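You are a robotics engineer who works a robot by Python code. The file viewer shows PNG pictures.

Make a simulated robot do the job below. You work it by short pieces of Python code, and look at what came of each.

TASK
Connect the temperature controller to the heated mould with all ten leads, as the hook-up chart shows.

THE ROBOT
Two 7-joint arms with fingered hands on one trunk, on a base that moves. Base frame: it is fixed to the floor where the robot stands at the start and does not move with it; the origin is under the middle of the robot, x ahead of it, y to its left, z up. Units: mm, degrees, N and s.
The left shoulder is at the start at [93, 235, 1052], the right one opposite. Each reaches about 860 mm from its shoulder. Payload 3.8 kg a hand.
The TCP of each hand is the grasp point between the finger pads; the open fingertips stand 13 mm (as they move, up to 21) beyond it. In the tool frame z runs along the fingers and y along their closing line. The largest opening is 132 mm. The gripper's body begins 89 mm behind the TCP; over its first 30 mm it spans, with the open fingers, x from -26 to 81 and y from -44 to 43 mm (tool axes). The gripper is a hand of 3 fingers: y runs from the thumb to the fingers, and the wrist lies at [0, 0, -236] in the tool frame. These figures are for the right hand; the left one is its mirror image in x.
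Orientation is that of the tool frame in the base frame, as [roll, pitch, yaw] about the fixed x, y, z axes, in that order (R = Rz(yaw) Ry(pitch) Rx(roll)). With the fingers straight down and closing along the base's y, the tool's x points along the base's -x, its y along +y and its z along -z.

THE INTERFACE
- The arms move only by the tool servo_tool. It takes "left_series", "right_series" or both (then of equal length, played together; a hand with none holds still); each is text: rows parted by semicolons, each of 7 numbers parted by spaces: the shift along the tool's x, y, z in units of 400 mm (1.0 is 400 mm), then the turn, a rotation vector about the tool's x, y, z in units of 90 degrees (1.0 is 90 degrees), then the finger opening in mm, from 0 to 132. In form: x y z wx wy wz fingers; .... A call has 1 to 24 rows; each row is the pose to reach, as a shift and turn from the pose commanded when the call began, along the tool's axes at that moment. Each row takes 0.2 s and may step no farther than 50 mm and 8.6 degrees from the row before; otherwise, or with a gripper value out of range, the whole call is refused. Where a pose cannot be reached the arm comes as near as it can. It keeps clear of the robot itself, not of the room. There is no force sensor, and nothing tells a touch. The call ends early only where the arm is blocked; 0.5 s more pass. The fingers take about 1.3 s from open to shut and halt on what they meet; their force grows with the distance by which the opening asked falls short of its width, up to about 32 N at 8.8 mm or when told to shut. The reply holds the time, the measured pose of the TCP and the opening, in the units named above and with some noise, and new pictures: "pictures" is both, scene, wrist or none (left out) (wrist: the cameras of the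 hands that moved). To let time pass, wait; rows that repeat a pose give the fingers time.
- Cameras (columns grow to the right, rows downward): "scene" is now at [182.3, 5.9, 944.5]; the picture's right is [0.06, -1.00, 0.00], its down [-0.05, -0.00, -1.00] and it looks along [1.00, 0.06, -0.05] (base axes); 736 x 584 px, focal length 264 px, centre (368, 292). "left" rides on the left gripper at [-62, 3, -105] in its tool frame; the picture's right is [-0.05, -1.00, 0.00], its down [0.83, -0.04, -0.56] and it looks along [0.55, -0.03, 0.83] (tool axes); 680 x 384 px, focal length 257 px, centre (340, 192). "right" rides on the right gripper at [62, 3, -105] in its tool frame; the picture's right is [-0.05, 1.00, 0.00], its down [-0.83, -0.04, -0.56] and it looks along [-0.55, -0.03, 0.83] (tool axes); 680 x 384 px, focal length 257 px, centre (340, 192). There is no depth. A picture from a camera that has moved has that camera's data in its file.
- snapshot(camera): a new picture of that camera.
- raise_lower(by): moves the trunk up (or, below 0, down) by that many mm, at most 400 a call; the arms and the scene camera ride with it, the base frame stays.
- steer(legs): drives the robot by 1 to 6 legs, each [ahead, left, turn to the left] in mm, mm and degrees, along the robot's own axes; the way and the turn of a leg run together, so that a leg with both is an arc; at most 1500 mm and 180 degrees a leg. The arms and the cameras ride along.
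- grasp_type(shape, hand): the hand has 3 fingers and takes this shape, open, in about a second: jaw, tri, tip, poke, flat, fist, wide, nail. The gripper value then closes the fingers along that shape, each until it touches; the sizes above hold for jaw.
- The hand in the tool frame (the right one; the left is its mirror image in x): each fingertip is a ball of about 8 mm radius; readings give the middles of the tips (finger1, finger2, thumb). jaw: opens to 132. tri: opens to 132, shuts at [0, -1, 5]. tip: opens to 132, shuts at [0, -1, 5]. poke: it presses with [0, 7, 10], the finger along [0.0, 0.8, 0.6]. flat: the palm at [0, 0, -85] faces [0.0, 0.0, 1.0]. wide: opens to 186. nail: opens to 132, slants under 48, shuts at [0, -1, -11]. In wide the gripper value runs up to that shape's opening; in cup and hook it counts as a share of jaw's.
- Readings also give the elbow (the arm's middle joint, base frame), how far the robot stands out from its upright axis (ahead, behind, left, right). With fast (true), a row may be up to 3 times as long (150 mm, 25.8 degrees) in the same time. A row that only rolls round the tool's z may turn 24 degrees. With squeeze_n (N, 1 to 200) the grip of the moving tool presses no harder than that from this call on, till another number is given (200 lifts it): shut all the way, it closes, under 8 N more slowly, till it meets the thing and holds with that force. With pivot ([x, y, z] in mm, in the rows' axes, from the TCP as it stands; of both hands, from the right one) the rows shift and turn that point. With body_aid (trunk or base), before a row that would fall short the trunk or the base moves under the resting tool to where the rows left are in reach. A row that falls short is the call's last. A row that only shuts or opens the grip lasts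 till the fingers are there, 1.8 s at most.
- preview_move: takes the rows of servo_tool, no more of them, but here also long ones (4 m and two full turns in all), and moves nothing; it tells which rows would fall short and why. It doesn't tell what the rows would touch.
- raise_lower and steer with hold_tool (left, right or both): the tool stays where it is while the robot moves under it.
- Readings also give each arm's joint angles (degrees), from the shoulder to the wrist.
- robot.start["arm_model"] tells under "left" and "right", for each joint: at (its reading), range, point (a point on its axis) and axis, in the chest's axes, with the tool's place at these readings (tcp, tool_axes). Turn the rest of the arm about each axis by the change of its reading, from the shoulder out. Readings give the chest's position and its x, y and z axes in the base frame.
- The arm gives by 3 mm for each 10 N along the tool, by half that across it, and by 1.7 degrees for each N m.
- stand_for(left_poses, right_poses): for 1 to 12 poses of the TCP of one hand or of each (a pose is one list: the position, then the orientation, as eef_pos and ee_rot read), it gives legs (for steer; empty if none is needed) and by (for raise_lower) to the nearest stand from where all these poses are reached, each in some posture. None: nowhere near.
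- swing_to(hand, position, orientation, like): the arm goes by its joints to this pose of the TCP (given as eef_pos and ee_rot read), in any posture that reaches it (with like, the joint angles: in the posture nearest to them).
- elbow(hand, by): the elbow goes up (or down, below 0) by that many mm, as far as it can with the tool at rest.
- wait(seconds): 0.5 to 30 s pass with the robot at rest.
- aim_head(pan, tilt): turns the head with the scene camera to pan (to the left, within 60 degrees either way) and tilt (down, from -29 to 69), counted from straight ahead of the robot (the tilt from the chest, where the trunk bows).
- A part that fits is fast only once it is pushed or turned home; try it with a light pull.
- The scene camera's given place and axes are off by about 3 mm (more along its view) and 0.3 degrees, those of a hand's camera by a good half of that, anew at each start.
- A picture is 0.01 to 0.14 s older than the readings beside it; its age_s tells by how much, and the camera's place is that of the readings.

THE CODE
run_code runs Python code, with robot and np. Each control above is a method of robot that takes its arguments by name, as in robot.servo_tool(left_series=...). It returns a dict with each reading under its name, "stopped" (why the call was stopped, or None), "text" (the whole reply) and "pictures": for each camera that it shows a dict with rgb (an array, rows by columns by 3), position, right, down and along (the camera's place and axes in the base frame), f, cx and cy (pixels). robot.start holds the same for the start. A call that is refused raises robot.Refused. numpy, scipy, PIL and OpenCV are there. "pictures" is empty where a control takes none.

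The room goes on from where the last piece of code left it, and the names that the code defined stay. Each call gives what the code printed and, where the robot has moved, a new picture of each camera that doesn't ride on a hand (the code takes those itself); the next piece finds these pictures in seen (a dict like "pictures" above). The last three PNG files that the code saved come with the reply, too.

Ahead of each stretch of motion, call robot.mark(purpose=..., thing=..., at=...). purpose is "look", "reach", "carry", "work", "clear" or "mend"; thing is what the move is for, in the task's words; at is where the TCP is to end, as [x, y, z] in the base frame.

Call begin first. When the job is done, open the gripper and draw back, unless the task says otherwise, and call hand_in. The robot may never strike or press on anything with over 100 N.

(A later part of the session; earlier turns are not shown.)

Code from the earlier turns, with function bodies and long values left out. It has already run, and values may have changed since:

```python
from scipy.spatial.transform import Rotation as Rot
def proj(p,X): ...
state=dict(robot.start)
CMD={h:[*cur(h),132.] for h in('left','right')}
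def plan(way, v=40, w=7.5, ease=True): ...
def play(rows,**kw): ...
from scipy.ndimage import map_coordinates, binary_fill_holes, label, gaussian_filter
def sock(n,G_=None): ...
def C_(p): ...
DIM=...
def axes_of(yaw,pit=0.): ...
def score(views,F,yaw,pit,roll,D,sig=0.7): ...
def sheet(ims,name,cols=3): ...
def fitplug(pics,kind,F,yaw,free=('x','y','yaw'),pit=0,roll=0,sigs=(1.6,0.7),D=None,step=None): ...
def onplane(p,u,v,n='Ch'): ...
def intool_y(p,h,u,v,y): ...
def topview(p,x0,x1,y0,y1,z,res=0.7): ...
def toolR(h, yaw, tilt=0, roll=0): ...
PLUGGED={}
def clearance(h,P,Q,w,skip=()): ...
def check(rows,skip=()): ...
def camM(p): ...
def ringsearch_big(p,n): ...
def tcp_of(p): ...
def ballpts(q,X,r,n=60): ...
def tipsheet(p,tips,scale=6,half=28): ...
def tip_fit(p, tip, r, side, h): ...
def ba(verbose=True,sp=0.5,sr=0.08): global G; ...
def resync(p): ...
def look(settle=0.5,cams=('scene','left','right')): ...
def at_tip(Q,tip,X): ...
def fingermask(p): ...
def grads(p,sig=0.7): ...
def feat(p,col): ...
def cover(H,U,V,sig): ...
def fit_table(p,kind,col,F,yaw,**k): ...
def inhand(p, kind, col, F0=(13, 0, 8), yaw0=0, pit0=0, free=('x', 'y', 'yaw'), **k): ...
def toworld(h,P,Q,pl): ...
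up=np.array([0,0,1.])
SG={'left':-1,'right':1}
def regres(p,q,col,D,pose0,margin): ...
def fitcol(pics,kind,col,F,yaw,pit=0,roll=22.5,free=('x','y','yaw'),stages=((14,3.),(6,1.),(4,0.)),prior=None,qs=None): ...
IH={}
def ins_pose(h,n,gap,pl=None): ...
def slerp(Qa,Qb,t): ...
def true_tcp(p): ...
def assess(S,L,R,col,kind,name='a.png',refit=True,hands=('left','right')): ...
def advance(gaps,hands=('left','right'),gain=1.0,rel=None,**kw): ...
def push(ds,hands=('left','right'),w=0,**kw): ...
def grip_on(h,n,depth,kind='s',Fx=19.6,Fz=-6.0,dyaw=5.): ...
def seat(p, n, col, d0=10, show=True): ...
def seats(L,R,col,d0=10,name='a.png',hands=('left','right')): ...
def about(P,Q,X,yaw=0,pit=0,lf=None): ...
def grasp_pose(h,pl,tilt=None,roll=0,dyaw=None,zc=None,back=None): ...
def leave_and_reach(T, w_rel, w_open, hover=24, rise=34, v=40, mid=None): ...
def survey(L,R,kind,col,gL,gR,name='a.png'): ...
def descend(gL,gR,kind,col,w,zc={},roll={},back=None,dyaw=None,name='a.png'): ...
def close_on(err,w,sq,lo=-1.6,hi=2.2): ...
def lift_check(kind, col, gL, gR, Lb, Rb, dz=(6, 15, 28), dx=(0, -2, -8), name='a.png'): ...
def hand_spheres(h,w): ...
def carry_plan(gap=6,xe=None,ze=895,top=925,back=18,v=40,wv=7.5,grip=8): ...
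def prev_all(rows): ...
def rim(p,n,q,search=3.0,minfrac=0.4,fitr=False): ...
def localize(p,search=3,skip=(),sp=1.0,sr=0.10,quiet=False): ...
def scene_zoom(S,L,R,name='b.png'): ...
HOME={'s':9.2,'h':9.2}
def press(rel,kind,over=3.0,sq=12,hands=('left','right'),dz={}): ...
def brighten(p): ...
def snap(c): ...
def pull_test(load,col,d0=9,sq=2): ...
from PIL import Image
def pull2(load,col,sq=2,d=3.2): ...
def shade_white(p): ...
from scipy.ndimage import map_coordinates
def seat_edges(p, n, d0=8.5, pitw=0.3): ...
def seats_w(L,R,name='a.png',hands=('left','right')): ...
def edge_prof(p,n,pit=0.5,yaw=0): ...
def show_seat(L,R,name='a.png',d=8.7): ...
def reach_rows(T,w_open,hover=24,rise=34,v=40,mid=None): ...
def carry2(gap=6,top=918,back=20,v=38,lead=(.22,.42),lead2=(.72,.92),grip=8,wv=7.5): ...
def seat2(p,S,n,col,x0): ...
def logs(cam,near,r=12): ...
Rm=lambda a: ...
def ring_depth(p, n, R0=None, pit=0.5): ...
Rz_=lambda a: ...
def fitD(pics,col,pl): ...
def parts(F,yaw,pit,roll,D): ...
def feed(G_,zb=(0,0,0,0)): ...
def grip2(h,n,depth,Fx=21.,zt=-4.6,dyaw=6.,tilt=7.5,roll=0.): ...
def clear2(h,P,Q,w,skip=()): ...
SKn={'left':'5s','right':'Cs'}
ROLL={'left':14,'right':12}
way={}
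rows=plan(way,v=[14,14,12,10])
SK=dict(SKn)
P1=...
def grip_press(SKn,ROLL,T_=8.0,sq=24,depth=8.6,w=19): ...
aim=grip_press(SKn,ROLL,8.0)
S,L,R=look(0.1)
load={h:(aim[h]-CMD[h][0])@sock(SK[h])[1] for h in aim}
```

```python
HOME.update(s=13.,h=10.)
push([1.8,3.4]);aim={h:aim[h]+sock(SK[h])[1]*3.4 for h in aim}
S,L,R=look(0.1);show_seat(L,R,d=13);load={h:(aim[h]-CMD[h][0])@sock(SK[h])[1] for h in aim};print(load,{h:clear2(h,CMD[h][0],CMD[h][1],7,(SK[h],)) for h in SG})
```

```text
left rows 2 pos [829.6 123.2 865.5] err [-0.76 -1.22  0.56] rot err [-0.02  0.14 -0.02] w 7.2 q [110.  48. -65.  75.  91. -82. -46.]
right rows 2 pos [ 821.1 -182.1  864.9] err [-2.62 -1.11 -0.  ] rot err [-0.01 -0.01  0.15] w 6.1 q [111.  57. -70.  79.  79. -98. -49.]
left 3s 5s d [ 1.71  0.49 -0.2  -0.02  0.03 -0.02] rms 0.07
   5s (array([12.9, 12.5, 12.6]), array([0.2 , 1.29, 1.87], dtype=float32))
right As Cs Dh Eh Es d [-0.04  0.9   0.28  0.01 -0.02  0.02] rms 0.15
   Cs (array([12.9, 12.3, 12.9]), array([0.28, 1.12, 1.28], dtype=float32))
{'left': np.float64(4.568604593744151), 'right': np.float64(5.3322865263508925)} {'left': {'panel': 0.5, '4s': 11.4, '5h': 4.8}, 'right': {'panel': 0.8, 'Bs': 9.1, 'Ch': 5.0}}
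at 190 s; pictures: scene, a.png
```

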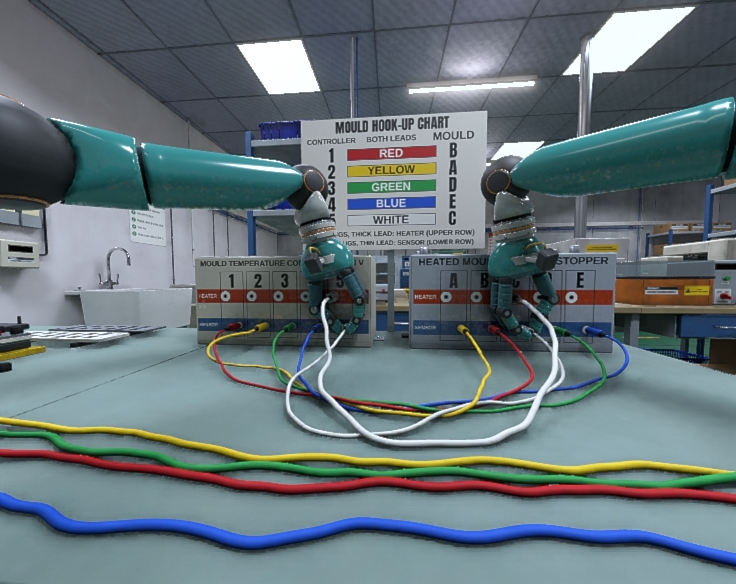

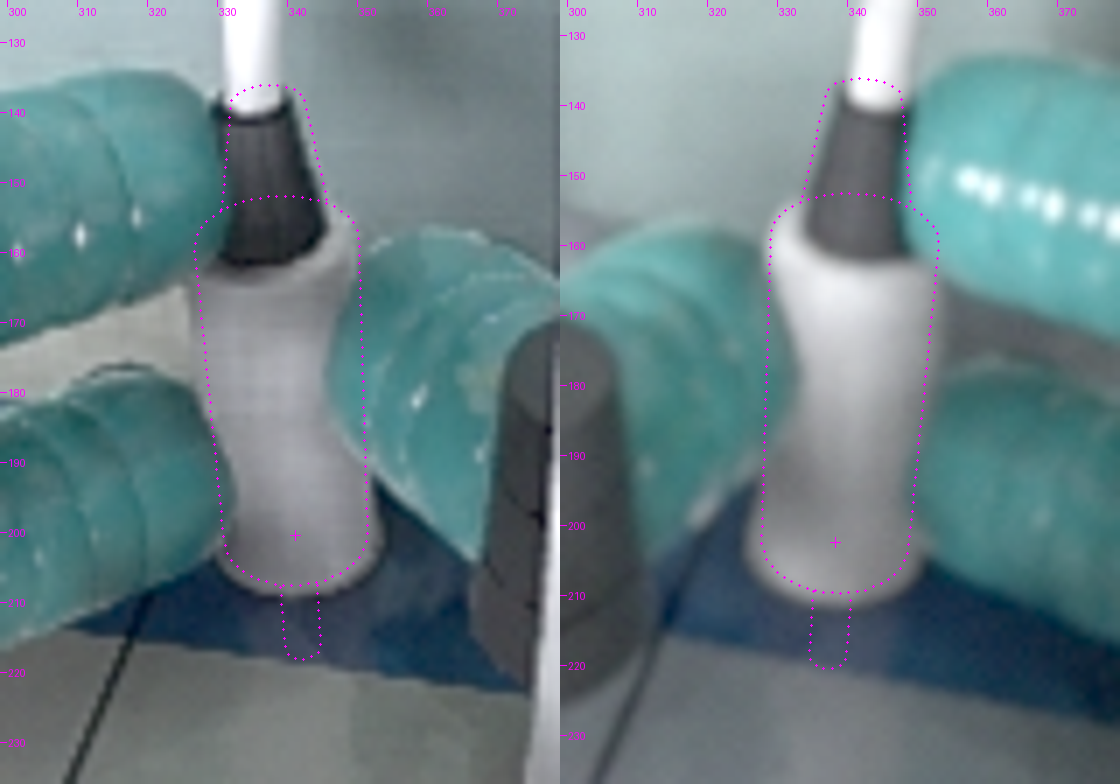

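```python
def cone_depth(p,n,pit=0.5):
    # depth from the rear of the plug (cone foot and cone tip), which is visible even when the plug is flush
    kind=n[1];X,nr,lf=sock(n);q=C_(p);D=DIM[kind];ys=np.degrees(np.arctan2(nr[1],nr[0]))
    lum=gaussian_filter(np.log(p['rgb'].astype(np.float32).max(-1)+8),0.6);f,l,u=axes_of(ys,pit);ds=np.arange(D['pin']-9,D['pin']+3.5,.1);o=[]
    for d in ds:
        F=X-f*(D['pin']-d)
        def e(Pa,dv):
            a=proj(q,Pa);b=proj(q,Pa+dv);dd=(b-a);dd/=np.linalg.norm(dd,axis=-1,keepdims=True)
            g=lambda z:map_coordinates(lum,[z[:,1]-.5,z[:,0]-.5],order=1)
            return (g(a+dd*.9)-g(a-dd*.9)).mean()
        ci=lambda r,th:r*(np.cos(th)*u+np.sin(th)*l);v=q['position']-F;th=np.arctan2(v@l,v@u)+np.radians(np.r_[-40:41:10])[:,None]
        o.append([e(F-f*D['L']+ci(D['c0'],th),f),e(F-f*(D['L']+D['cl'])+ci(1.6,th),-f)])
    o=np.array(o);return np.round(ds[o.argmax(0)]+1.5,1)
for p in(L,R): print(cone_depth(p,SK[p['cam']]))
push([1.0,2.0]);aim={h:aim[h]+sock(SK[h])[1]*2.0 for h in aim}
S,L,R=look(0.1);show_seat(L,R,d=14);load={h:(aim[h]-CMD[h][0])@sock(SK[h])[1] for h in aim};print(load,{h:clear2(h,CMD[h][0],CMD[h][1],7,(SK[h],)) for h in SG})
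for p in(L,R): print(cone_depth(p,SK[p['cam']]))
```

```text
[14.  14.1]
[13.8 14.4]
left rows 2 pos [830.  123.  865.4] err [-0.76 -1.62  0.69] rot err [ 0.12  0.28 -0.05] w 7.2 q [110.  48. -65.  74.  91. -82. -46.]
right rows 2 pos [ 821.3 -182.   865.1] err [-3.11 -0.73 -0.05] rot err [ 0.02  0.2  -0.07] w 6.1 q [111.  56. -70.  79.  79. -98. -50.]
left 3s 5s d [ 2.44  0.76 -0.   -0.02  0.04 -0.01] rms 0.07
   5s (array([12.9, 12.4, 12.5]), array([0.23, 1.43, 1.88], dtype=float32))
right As Ch Cs Dh Eh Es d [ 0.13  0.14  0.12  0.03 -0.   -0.01] rms 0.17
   Cs (array([12.9, 12.5, 12.9]), array([0.26, 1.1 , 1.36], dtype=float32))
{'left': np.float64(6.244874524586921), 'right': np.float64(7.1415771291780725)} {'left': {'panel': 0.2, '4s': 11.6, '5h': 4.5}, 'right': {'panel': 0.7, 'Bs': 9.1, 'Ch': 5.0}}
[13.9 14. ]
[14.  14.4]
at 191 s; pictures: scene, a.png
```

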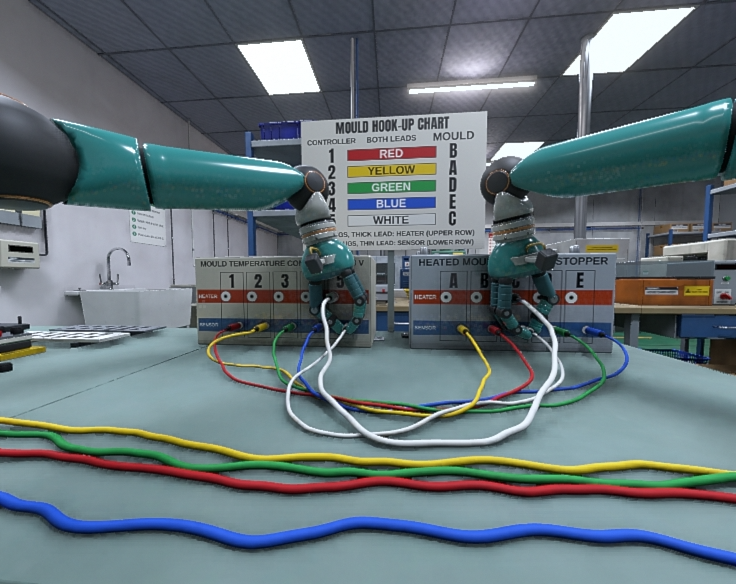

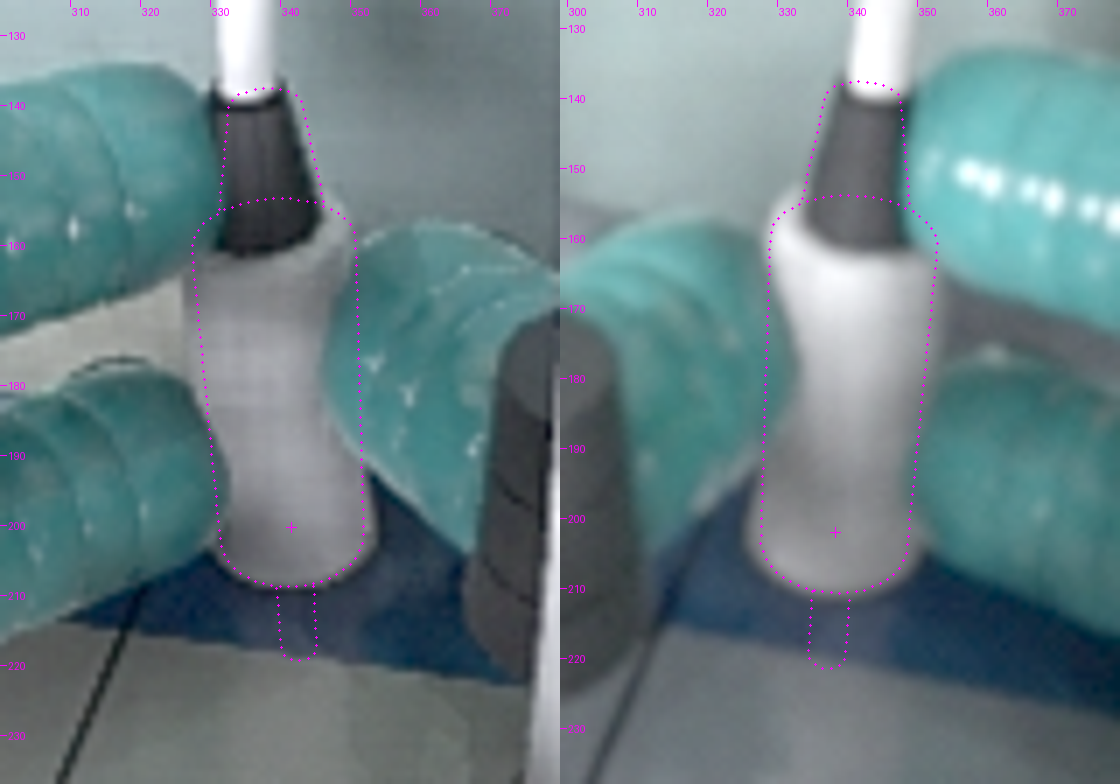

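```python
S,L,R=pull2(load,'white sensor',sq=2,d=2.6)
for p in(L,R): localize(p,skip=(SK[p['cam']],),quiet=True);CMD[p['cam']][:2]=true_tcp(p);print(cone_depth(p,SK[p['cam']]))
robot.mark(purpose='clear',thing='white sensor plugs: let go',at=[float(x) for x in CMD['right'][0]])
push([0],w=19,squeeze_n=200);S,L,R=look(0.1);show_seat(L,R,d=14)
for p in(L,R): print(cone_depth(p,SK[p['cam']]),'heater',cone_depth(p,'5h' if p['cam']=='left' else 'Ch'))
Image.fromarray(np.concatenate([L['rgb'],R['rgb']],0)).resize((1020,1152),Image.LANCZOS).save('b.png')
```

```text
left rows 1 pos [829.5 123.4 865.7] err [-0.38 -0.96  1.07] rot err [-0.11 -0.43  0.25] w 7.0 q [109.  49. -64.  76.  91. -81. -45.]
right rows 1 pos [ 820.6 -181.8  864.9] err [-2.8  -0.62 -0.43] rot err [ 0.07 -0.54  0.04] w 6.5 q [111.  57. -70.  80.  79. -98. -49.]
left rows 2 pos [829.2 123.  865.6] err [ 1.92 -1.42  0.97] rot err [-0.12 -0.53  0.25] w 7.2 q [109.  49. -64.  76.  91. -81. -45.]
right rows 2 pos [ 820.  -182.3  864.6] err [-0.8  -1.17 -0.73] rot err [ 0.19 -0.73  0.15] w 6.7 q [110.  58. -70.  81.  79. -98. -48.]
[13.5 13.8]
[13.3 13.8]
left rows 1 pos [828.1 123.2 865.9] err [ 0.07 -1.01  0.87] rot err [-0.1   0.03  0.11] w 19.0 q [109.  49. -64.  76.  90. -81. -45.]
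right rows 1 pos [ 820.3 -180.9  862.9] err [-0.83 -0.01 -2.13] rot err [-0.01  0.11  0.08] w 19.1 q [110.  58. -70.  81.  79. -98. -48.]
left 3s 5s Ah d [ 1.46 -0.17  0.5  -0.01 -0.02 -0.01] rms 0.14
   5s (array([12.9, 11.9, 12.3]), array([0.25, 1.76, 2.29], dtype=float32))
right Cs Dh Eh Es d [ 0.56 -0.05 -0.35  0.02 -0.04  0.03] rms 0.15
   Cs (array([12.9, 11.7, 12.3]), array([0.22, 1.23, 1.39], dtype=float32))
[13.4 13.8] heater [9.6 9.3]
[13.2 13.8] heater [11.  11.4]
at 194 s; pictures: scene, a.png, b.png
```

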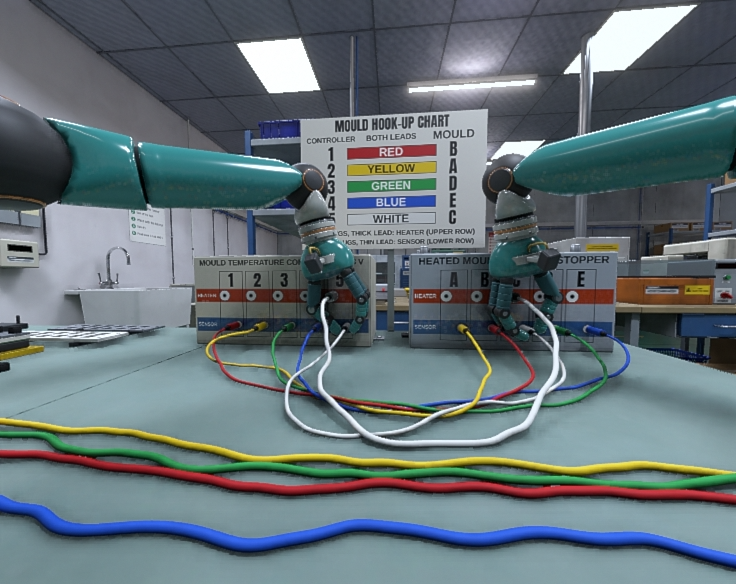

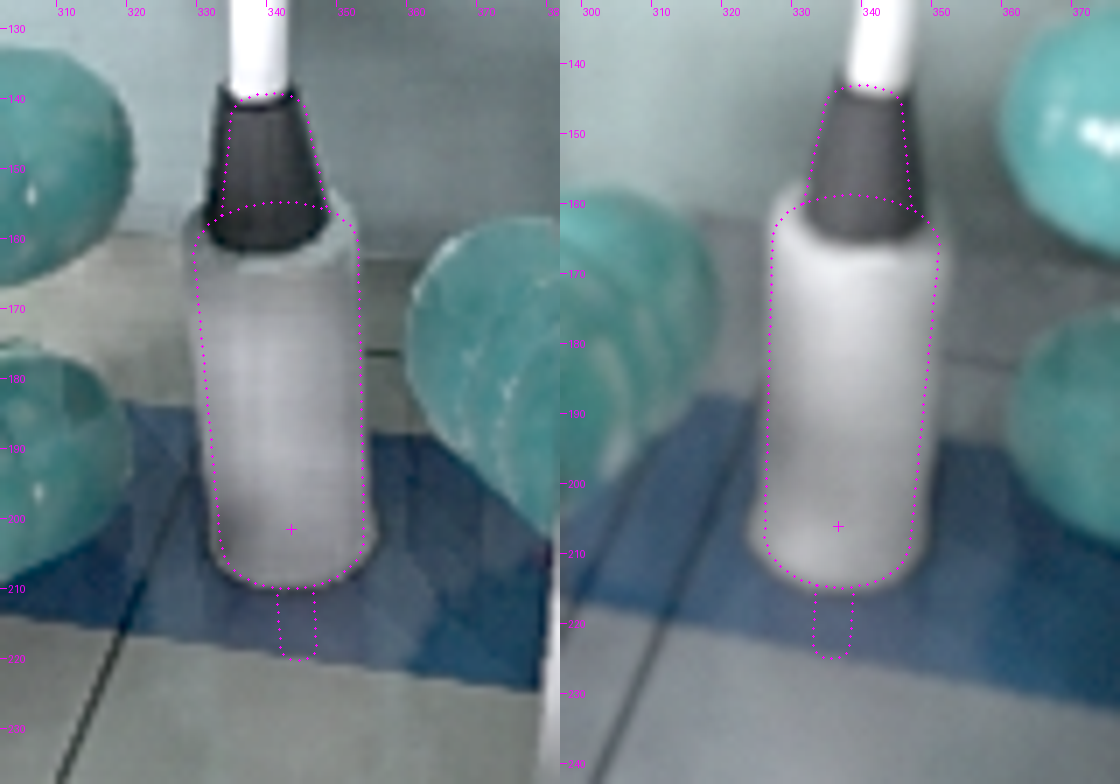

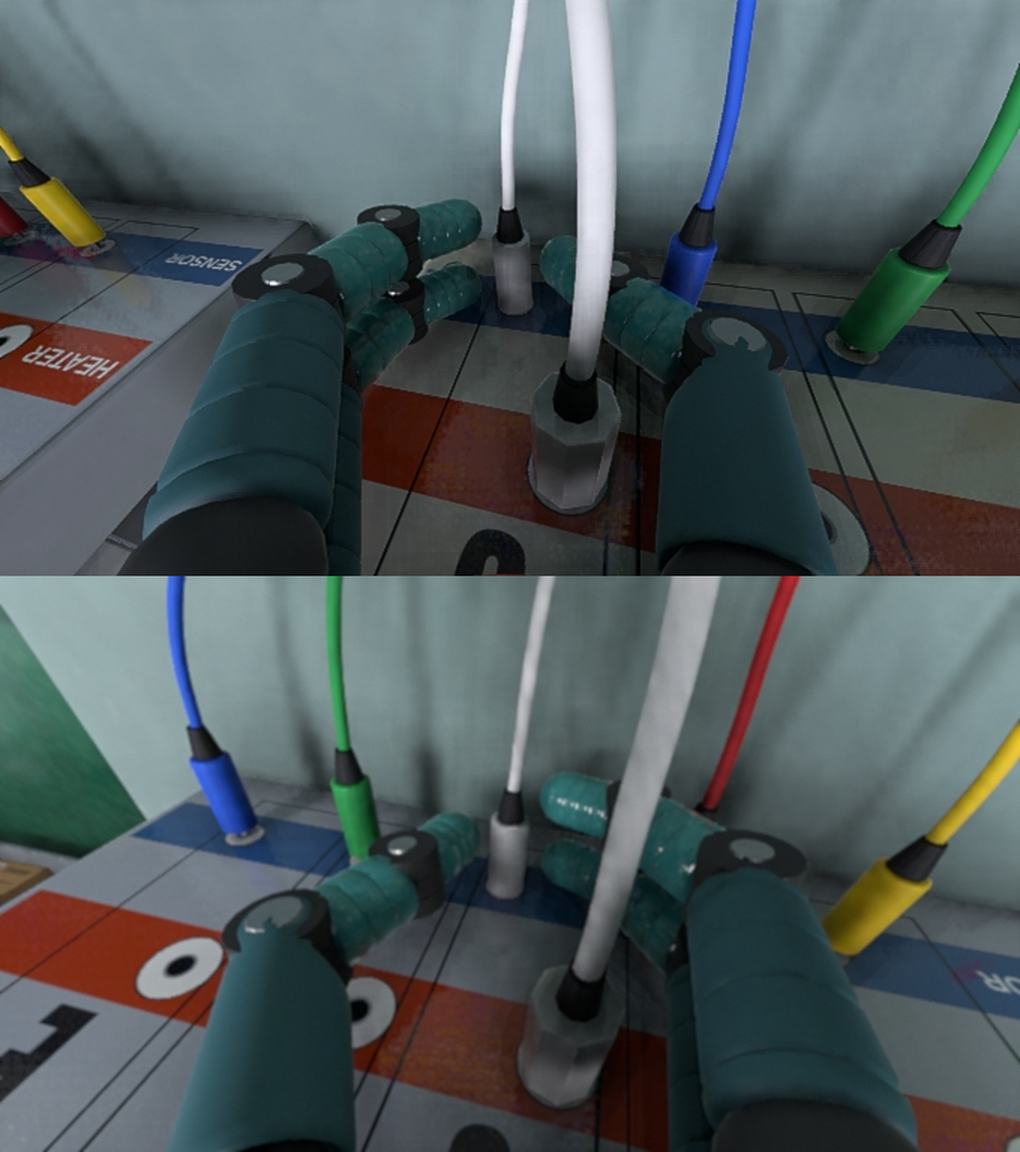

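```python
def hop_under(SKn,ROLL):
    way={}
    for h,n in SKn.items():
        P1,Q1,pl=grip2(h,n,8.4,Fx=21.6,roll=ROLL[h]);P0,Q0,_=CMD[h];m=lambda a,z,b:P0+(P1-P0)*[b,a,a]+up*z
        way[h]=[(m(.0,13,.6),slerp(Q0,Q1,.02),21),(m(.16,24,1),slerp(Q0,Q1,.15),25),(m(.5,28,1),slerp(Q0,Q1,.5),26),(m(.84,24,1),slerp(Q0,Q1,.85),25),(m(1,13,1),slerp(Q0,Q1,.98),21),(P1,Q1,19)]
    return plan(way,v=[12,14,18,18,14,11])
SKn={'left':'4s','right':'Bs'};ROLL={'left':-12,'right':-14}
rows=hop_under(SKn,ROLL)
for h in rows:
    pr=CMD[h]
    for r in rows[h]: print(h,np.round(r[0]),round(r[2]),clear2(h,*r),'mid',clear2(h,(r[0]+pr[0])/2,slerp(pr[1],r[1],.5),(r[2]+pr[2])/2));pr=r
    print('home',clear2(h,*grip2(h,SKn[h],14,Fx=21.6,roll=ROLL[h])[:2],7,(SKn[h],)))
print(prev_all(rows))
```

```text
left [826. 123. 872.] 20 {'panel': 3.6, '5s': 3.1, '5h': 7.1} mid {'panel': 2.5, '5s': 2.6, '4s': 10.8, '5h': 6.0}
left [824. 124. 881.] 22 {'panel': 6.1, '5s': 9.2, '5h': 3.8} mid {'panel': 4.9, '5s': 5.8, '5h': 6.2}
left [822. 134. 890.] 25 {'panel': 7.9, '5h': 4.4} mid {'panel': 7.0, '5h': 3.7}
left [822. 149. 892.] 26 {'panel': 8.3} mid {'panel': 8.1, '5h': 8.3}
left [822. 164. 889.] 25 {'panel': 8.6, '5h': 9.8} mid {'panel': 8.4}
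left [822. 173. 881.] 22 {'panel': 8.6, '4s': 9.4, '5h': 5.6} mid {'panel': 8.6, '5h': 7.5}
left [822. 174. 871.] 20 {'panel': 8.5, '5s': 9.5, '4s': 5.0, '5h': 7.2} mid {'panel': 8.6, '4s': 6.8, '5h': 7.3}
left [822. 174. 864.] 19 {'panel': 8.5, '5s': 4.6, '4s': 3.6, '5h': 6.1} mid {'panel': 8.5, '5s': 6.9, '4s': 4.9, '5h': 6.8}
home {'panel': 2.2, '5s': 9.2, '5h': 4.2}
right [ 819. -181.  871.] 20 {'panel': 4.9, 'Bs': 8.9, 'Cs': 4.2, 'Ch': 8.3} mid {'panel': 4.1, 'Bs': 6.1, 'Cs': 3.8, 'Ch': 7.9}
right [ 817. -180.  881.] 22 {'panel': 6.7, 'Cs': 9.8, 'Ch': 6.6} mid {'panel': 5.8, 'Cs': 6.5, 'Ch': 8.4}
right [ 816. -170.  889.] 25 {'panel': 8.0, 'Ch': 10.5} mid {'panel': 7.3, 'Ch': 8.5}
right [ 816. -156.  892.] 26 {'panel': 8.3} mid {'panel': 8.2}
right [ 816. -142.  889.] 25 {'panel': 8.6, 'Ch': 4.5} mid {'panel': 8.4, 'Ch': 8.1}
right [ 816. -132.  881.] 22 {'panel': 8.6, 'Bs': 9.3, 'Ch': 4.3} mid {'panel': 8.6, 'Ch': 4.1}
right [ 816. -131.  871.] 20 {'panel': 8.5, 'Bs': 3.9, 'Ch': 7.9} mid {'panel': 8.6, 'Bs': 6.2, 'Ch': 6.8}
right [ 816. -131.  864.] 19 {'panel': 8.5, 'Bs': 3.6, 'Cs': 7.8, 'Ch': 6.2} mid {'panel': 8.5, 'Bs': 3.4, 'Cs': 10.3, 'Ch': 7.1}
home {'panel': 2.2, 'Cs': 11.7, 'Ch': 4.0}
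every row is in reach
True
at 194 s; pictures: scene
```

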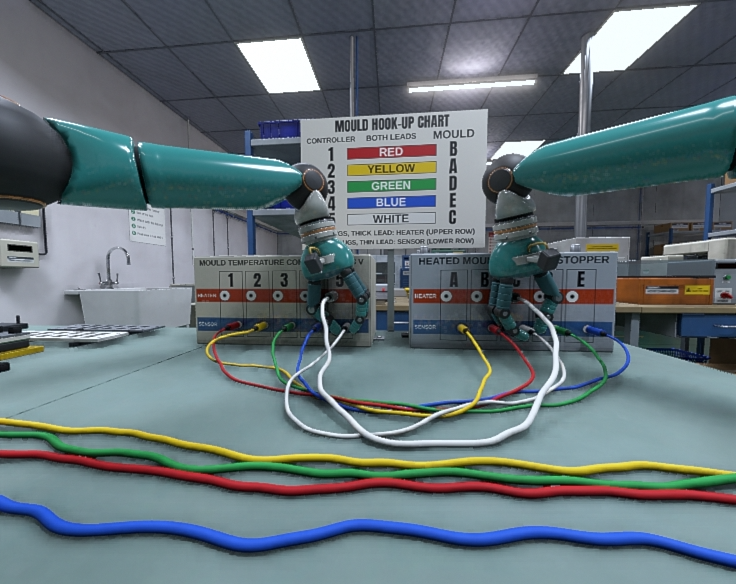

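```python
SK=dict(SKn)
robot.mark(purpose='reach',thing='sensor plugs in 4 and B, to press them fully home',at=[float(x) for x in rows['right'][-1][0]])
play(rows,squeeze_n=200);S,L,R=look(0.2);show_seat(L,R)
for p in(L,R): h=p['cam'];print(h,cone_depth(p,SK[h]),'to go',grip2(h,SK[h],8.4,Fx=21.6,roll=ROLL[h])[0]-CMD[h][0])
```

```text
left rows 8 pos [823.5 174.6 866. ] err [1.03 0.49 1.61] rot err [-0.07  0.15 -0.05] w 18.0 q [118.  44. -76.  74.  82. -96. -43.]
right rows 8 pos [ 815.4 -130.5  866.6] err [-1.01  0.94  2.11] rot err [0.1  0.1  0.14] w 17.3 q [103.  64. -59.  84.  93. -83. -50.]
left 1s 2h 2s 3h 4h 5h d [ 2.08 -0.76  0.82  0.04  0.04  0.03] rms 0.06
   4s (array([8.1, 7.5, 7.5]), array([0.33, 0.75, 1.59], dtype=float32))
right Bh Bs Ds d [ 0.55 -0.17  0.25  0.    0.01  0.01] rms 0.07
   Bs (array([7.5, 7.1, 7.7]), array([0.48, 0.46, 0.72], dtype=float32))
left [8.9 9.1] to go [-0.78 -0.49 -1.39]
right [8.9 9.3] to go [ 0.3  -0.56 -1.24]
at 196 s; pictures: scene, a.png
```

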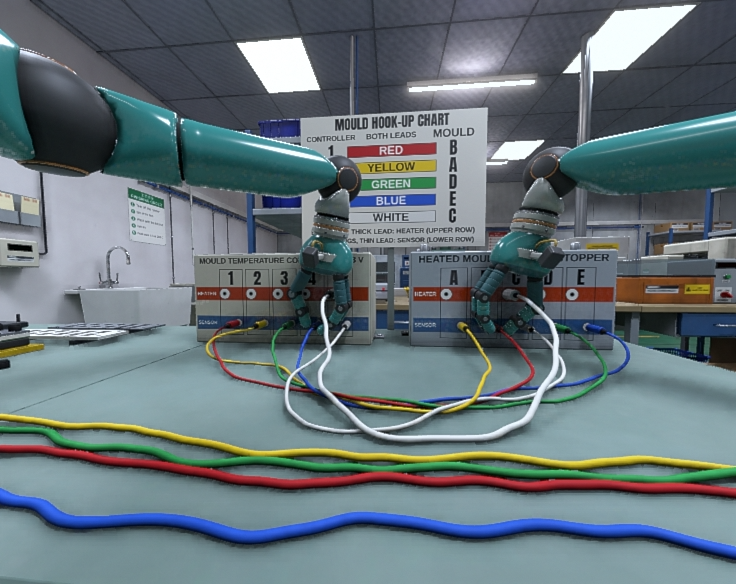

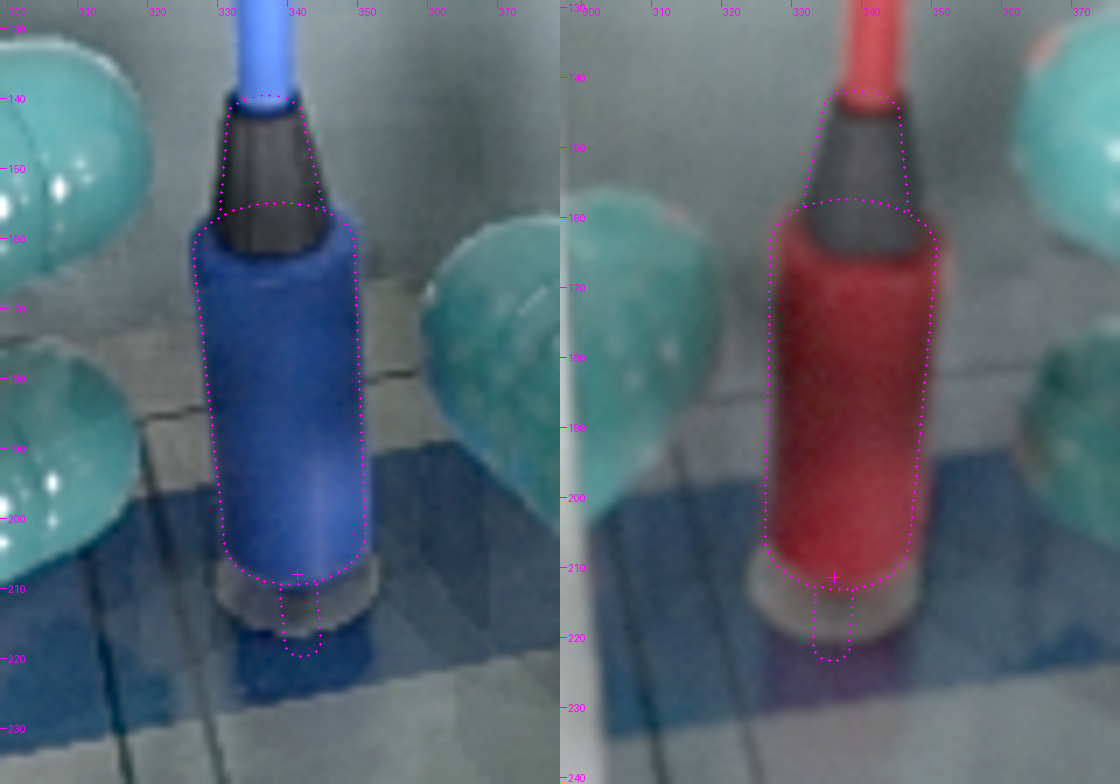

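```python
def grip_press(ROLL,T_,sq=24,depth=8.4,w=19,Fx=21.6,hands=('left','right'),**k):
    rows={};mv=False
    for h in hands:
        P1,Q1,pl=grip2(h,SK[h],depth,Fx=Fx,roll=ROLL[h],**k);d=P1-CMD[h][0];mv|=np.abs(d).max()>1.2;P=CMD[h][0]+d*0.8;rows[h]=[(P,Q1,w),(P,Q1,0)]
    if not mv: rows={h:[(CMD[h][0],CMD[h][1],0)] for h in hands}
    play(rows,squeeze_n=sq)
    push([T_*t for t in(.25,.52,.78,.94,1)],hands=hands);aim={h:CMD[h][0].copy() for h in hands}
    S,L,R=look(0.1);show_seat(L,R,d=DIM[SK['left'][1]]['pin']+1);load={h:(aim[h]-CMD[h][0])@sock(SK[h])[1] for h in aim};dep={p['cam']:cone_depth(p,SK[p['cam']]) for p in(L,R)}
    print('load',load,'depth',dep,{h:clear2(h,CMD[h][0],CMD[h][1],7,(SK[h],)) for h in hands});return S,L,R,load,dep
def unload_open(load,w,thing,keep=1.0):
    robot.mark(purpose='clear',thing=thing+': let go',at=[float(x) for x in CMD['right'][0]])
    rows={}
    for h in load:
        nr=sock(SK[h])[1];P=CMD[h][0]+nr*keep;CMD[h][0]=CMD[h][0]+nr*load[h];rows[h]=[(P,CMD[h][1],0),(P,CMD[h][1],w)]
    play(rows);S,L,R=look(0.1);show_seat(L,R,d=DIM[SK['left'][1]]['pin']+1,name='b.png');print('free',{p['cam']:cone_depth(p,SK[p['cam']]) for p in(L,R)});return S,L,R
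robot.mark(purpose='work',thing='sensor plugs in 4 and B: press fully home',at=[float(x) for x in CMD['right'][0]+[5,0,-1]])
S,L,R,load,dep=grip_press(ROLL,11.2)
if min(d.mean() for d in dep.values())>13.6 and min(load.values())>4.8: S,L,R=unload_open(load,19,'sensor plugs in 4 and B')
```

```text
left rows 2 pos [821.4 173.3 865. ] err [-1.23 -0.91  0.33] rot err [-0.13 -0.24  0.05] w 6.4 q [118.  44. -76.  75.  82. -96. -42.]
right rows 2 pos [ 815.5 -132.8  864.5] err [-0.85 -1.47 -0.24] rot err [0.1  0.1  0.14] w 5.6 q [102.  64. -59.  84.  93. -82. -50.]
left rows 5 pos [827.2 174.1 864.2] err [-6.62  0.12 -0.47] rot err [ 0.02  0.04 -0.14] w 6.3 q [118.  43. -77.  72.  82. -96. -44.]
right rows 5 pos [ 821.4 -132.9  864. ] err [-6.15 -1.34 -0.74] rot err [0.08 0.4  0.34] w 5.8 q [103.  62. -59.  81.  93. -83. -52.]
left 1s 2h 2s 3h 4h 5h d [ 2.05 -0.44 -0.17  0.01 -0.02 -0.02] rms 0.09
   4s (array([12.8, 12.9, 12.9]), array([0.27, 0.79, 1.3 ], dtype=float32))
right Bh Ds d [-0.22  0.11  0.2  -0.   -0.01 -0.01] rms 0.03
   Bs (array([12.7, 12.9, 12.9]), array([0.3 , 0.45, 0.53], dtype=float32))
load {'left': np.float64(6.056937257035168), 'right': np.float64(5.868214027304225)} depth {'left': array([14.3, 14.6]), 'right': array([14.8, 14.9])} {'left': {'panel': 2.6, '5s': 9.5, '5h': 3.8}, 'right': {'panel': 2.6, 'Cs': 10.7, 'Ch': 4.8}}
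left rows 2 pos [827.7 174.5 865. ] err [-1.08  0.02  0.81] rot err [-0.14 -0.47 -0.09] w 19.6 q [118.  44. -76.  73.  82. -96. -44.]
right rows 2 pos [ 822.8 -132.4  863.9] err [ 0.14  0.15 -0.02] rot err [ 0.09 -0.49  0.01] w 20.8 q [103.  63. -59.  82.  93. -83. -51.]
left 1s 2h 2s 3h 4h 5h d [ 1.52  0.27  0.81  0.02 -0.02 -0.01] rms 0.06
   4s (array([12.9, 12.8, 12.9]), array([0.48, 0.78, 1.46], dtype=float32))
right Bh Ds d [-0.46  0.61  0.73 -0.01 -0.01 -0.02] rms 0.04
   Bs (array([12.5, 12.4, 12.7]), array([0.52, 0.46, 0.72], dtype=float32))
free {'left': array([14.2, 14.5]), 'right': array([14.3, 14.5])}
at 199 s; pictures: scene, a.png, b.png
```

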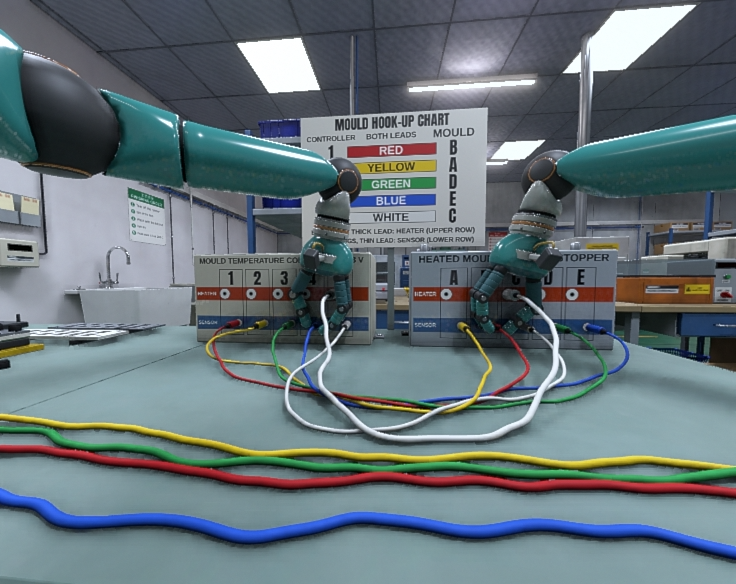

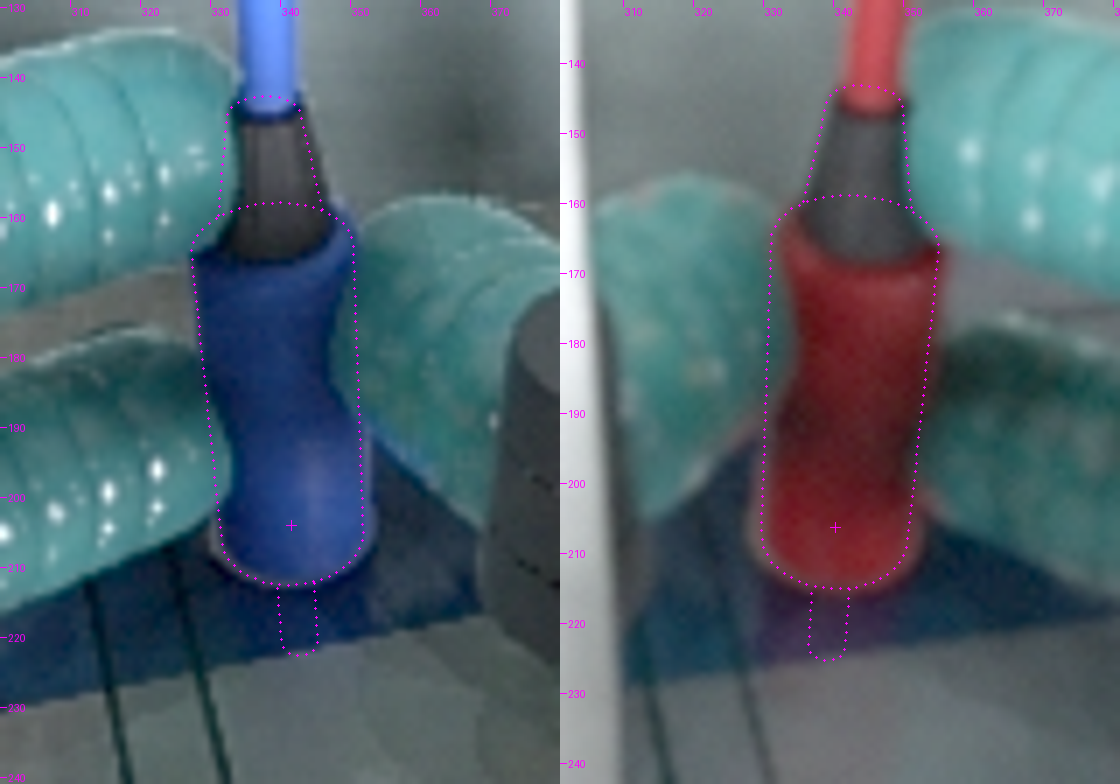

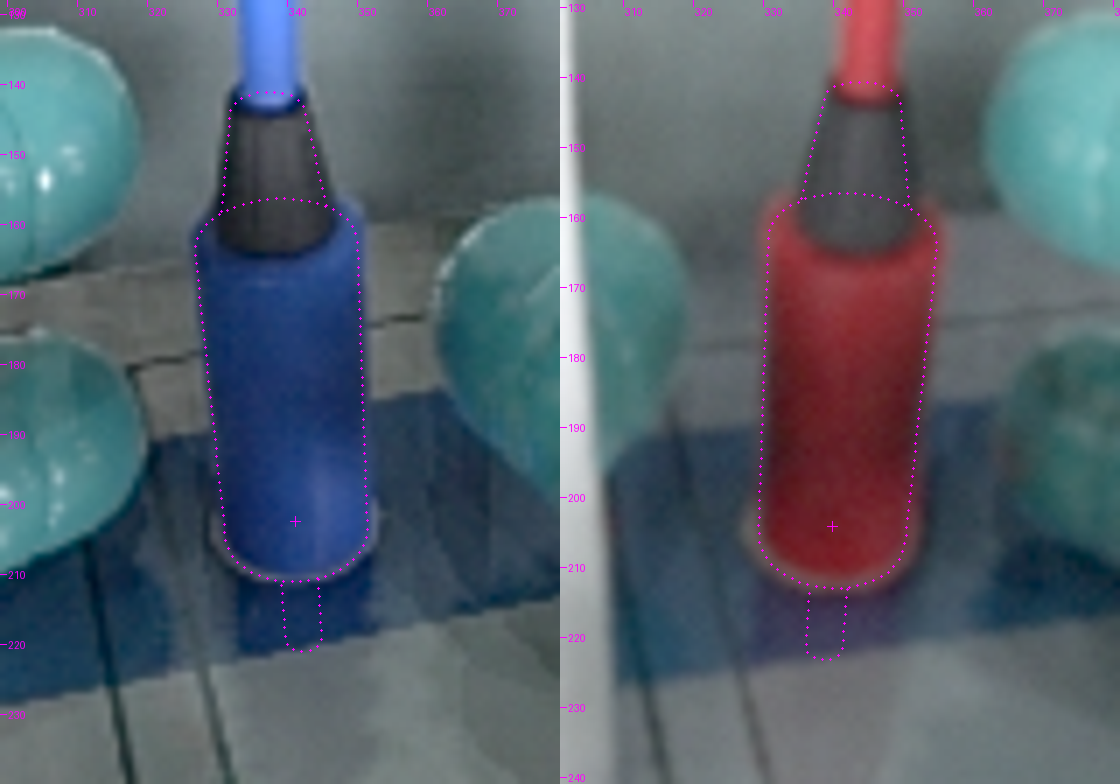

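```python
SKn={'left':'5h','right':'Ch'};way={};KH=dict(zt=-5.5,dyaw=8.5,tilt=5.5)
for h,n in SKn.items():
    P1,Q1,pl=grip2(h,n,10,Fx=21.,**KH);P0,Q0,_=CMD[h];m=lambda a,b:P0+(P1-P0)*[b,a,b]
    way[h]=[(m(0,.2),Q0,21),(m(.35,.4),slerp(Q0,Q1,.25),25),(m(.95,.68),slerp(Q0,Q1,.7),27),(P1,Q1,26)]
rows=plan(way,v=[11,13,15,12])
for h in rows:
    pr=CMD[h]
    for r in rows[h]: print(h,np.round(r[0]),round(r[2]),clear2(h,*r),'mid',clear2(h,(r[0]+pr[0])/2,slerp(pr[1],r[1],.5),(r[2]+pr[2])/2));pr=r
worst=min(min(clear2(h,*r).values()) for h in rows for r in rows[h]);print(worst)
if worst>2 and prev_all(rows):
    SK=dict(SKn);robot.mark(purpose='reach',thing='white heater plugs, to press them to their stop',at=[float(x) for x in P1])
    play(rows,squeeze_n=200);S,L,R=look(0.2);show_seat(L,R,d=10)
    for p in(L,R): h=p['cam'];print(h,cone_depth(p,SK[h]),'to go',grip2(h,SK[h],10,Fx=21.,**KH)[0]-CMD[h][0])
```

```text
left [828. 175. 872.] 20 {'panel': 2.6, '5s': 10.1, '4s': 2.4, '5h': 6.9} mid {'panel': 2.5, '5s': 7.5, '4s': 2.2, '5h': 6.3}
left [828. 172. 881.] 23 {'panel': 3.0, '4s': 9.5, '5h': 7.1} mid {'panel': 2.8, '4s': 5.6, '5h': 7.9}
left [828. 161. 891.] 26 {'panel': 3.5, '5h': 11.3} mid {'panel': 3.2, '5h': 9.4}
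left [828. 150. 902.] 27 {'panel': 4.0, '5h': 9.6} mid {'panel': 3.7, '5h': 11.3}
left [827. 149. 912.] 27 {'panel': 4.4, '5h': 5.4} mid {'panel': 4.2, '5h': 7.6}
left [827. 149. 920.] 26 {'panel': 4.7, '5h': 3.9} mid {'panel': 4.6, '5h': 4.3}
right [ 823. -132.  872.] 20 {'panel': 2.4, 'Bs': 4.9, 'Cs': 11.9, 'Ch': 8.9} mid {'panel': 2.2, 'Bs': 3.5, 'Cs': 9.5, 'Ch': 7.6}
right [ 822. -135.  881.] 23 {'panel': 2.8, 'Bs': 10.1, 'Ch': 6.6} mid {'panel': 2.6, 'Bs': 7.3, 'Ch': 8.3}
right [ 822. -145.  891.] 26 {'panel': 3.4, 'Ch': 6.7} mid {'panel': 3.1, 'Bs': 11.7, 'Ch': 6.5}
right [ 822. -155.  902.] 27 {'panel': 3.9, 'Ch': 8.9} mid {'panel': 3.6, 'Ch': 7.6}
right [ 821. -156.  912.] 27 {'panel': 4.4, 'Ch': 5.0} mid {'panel': 4.1, 'Ch': 6.9}
right [ 821. -156.  920.] 26 {'panel': 4.7, 'Ch': 3.9} mid {'panel': 4.5, 'Ch': 4.0}
2.4
every row is in reach
left rows 6 pos [827.5 147.9 921.9] err [ 0.32 -1.01  1.47] rot err [-0.11  0.06  0.02] w 25.8 q [121.  46. -70.  70.  91. -96. -49.]
right rows 6 pos [ 820.7 -156.6  919.7] err [-0.43 -0.13 -0.73] rot err [-0.17 -0.08 -0.17] w 26.6 q [114.  60. -64.  78.  89. -98. -53.]
left 1s 2h 2s 3h 3s 5h Ah As d [ 1.91  1.18  0.56 -0.01 -0.    0.  ] rms 0.09
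   5h (array([11.3,  8.5,  8.1]), array([0.9 , 1.71, 2.27], dtype=float32))
right Ch Cs Ds Eh Es d [ 0.44 -0.25  1.11  0.06 -0.01  0.03] rms 0.16
   Ch (array([11.5,  8.9,  9.1]), array([0.64, 1.12, 1.51], dtype=float32))
left [10.   9.6] to go [ 1.81 -0.24 -1.85]
right [10.4 10.6] to go [ 0.32  0.91 -0.31]
at 201 s; pictures: scene, a.png
```

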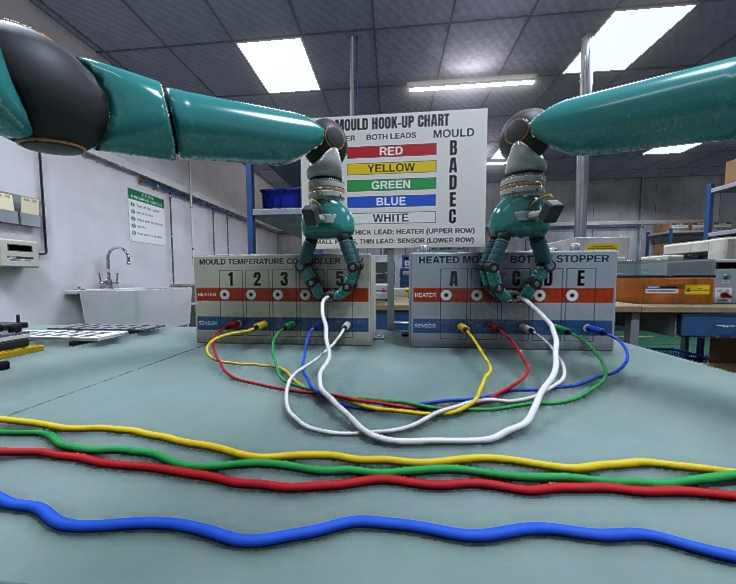

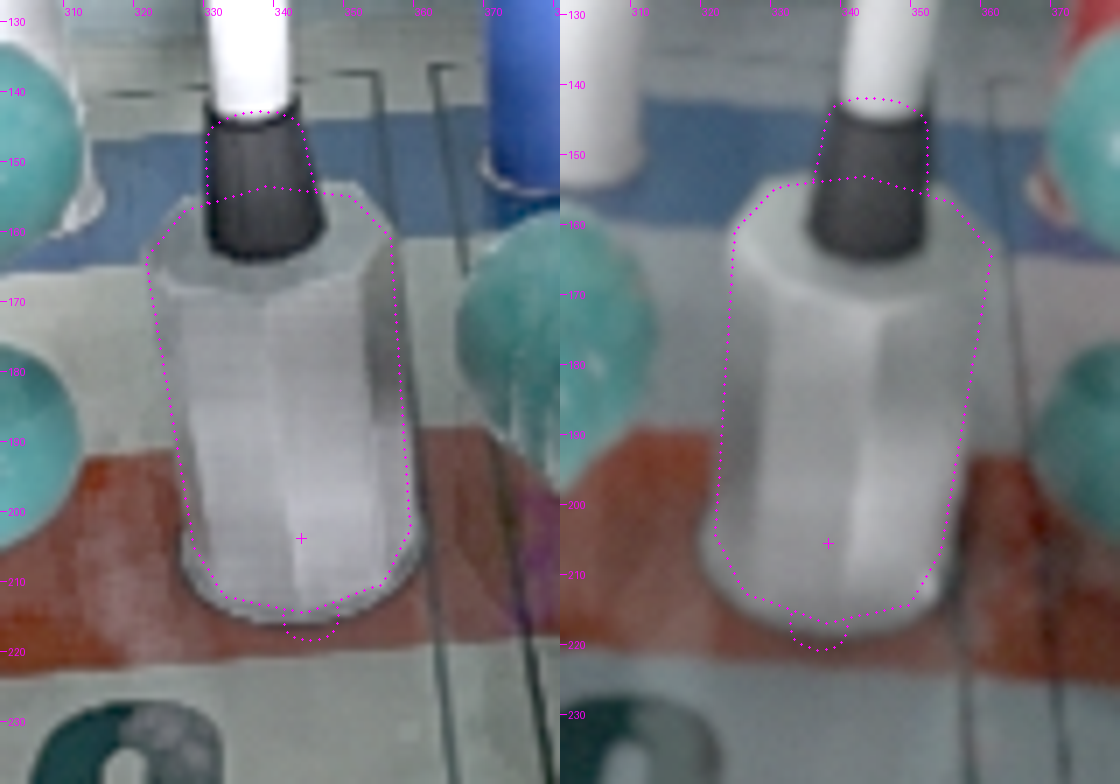

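```python
robot.mark(purpose='work',thing='white heater plugs: press to their stop',at=[float(x) for x in CMD['right'][0]+[1,0,0]])
S,L,R,load,dep=grip_press({'left':0,'right':0},8.8,sq=26,depth=10,w=26,Fx=21.,**KH)
```

```text
left rows 2 pos [826.7 149.3 920. ] err [-0.12  0.34 -0.8 ] rot err [ 0.07 -0.07  0.23] w 11.3 q [121.  46. -70.  69.  91. -95. -49.]
right rows 2 pos [ 819.7 -155.9  919.5] err [-1.36  0.76 -0.99] rot err [-0.16 -0.18 -0.17] w 12.3 q [114.  59. -64.  77.  89. -98. -53.]
left rows 5 pos [827.9 149.8 920. ] err [-7.72  1.03 -0.8 ] rot err [ 0.27  0.5  -0.06] w 11.4 q [121.  44. -71.  66.  91. -96. -51.]
right rows 5 pos [ 821.  -154.8  920.1] err [-8.86  2.04 -0.39] rot err [-0.42  0.29  0.21] w 12.2 q [114.  58. -65.  75.  89. -98. -55.]
left 1s 2s 3h 3s As d [ 1.2  -0.74 -0.34  0.06  0.04  0.11] rms 0.09
   5h (array([10.9,  9.1,  8.6]), array([1.09, 1.09, 2.51], dtype=float32))
right Ah Ch Cs Dh Ds Eh Es d [ 0.16  1.12 -0.28  0.03 -0.   -0.01] rms 0.23
   Ch (array([11.2,  9.1,  9.4]), array([0.88, 0.98, 1.68], dtype=float32))
load {'left': np.float64(7.354844765862617), 'right': np.float64(7.96621007965487)} depth {'left': array([10.6, 10.1]), 'right': array([10.6, 10.9])} {'left': {'panel': 2.3}, 'right': {'panel': 2.6}}
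at 204 s; pictures: scene, a.png
```

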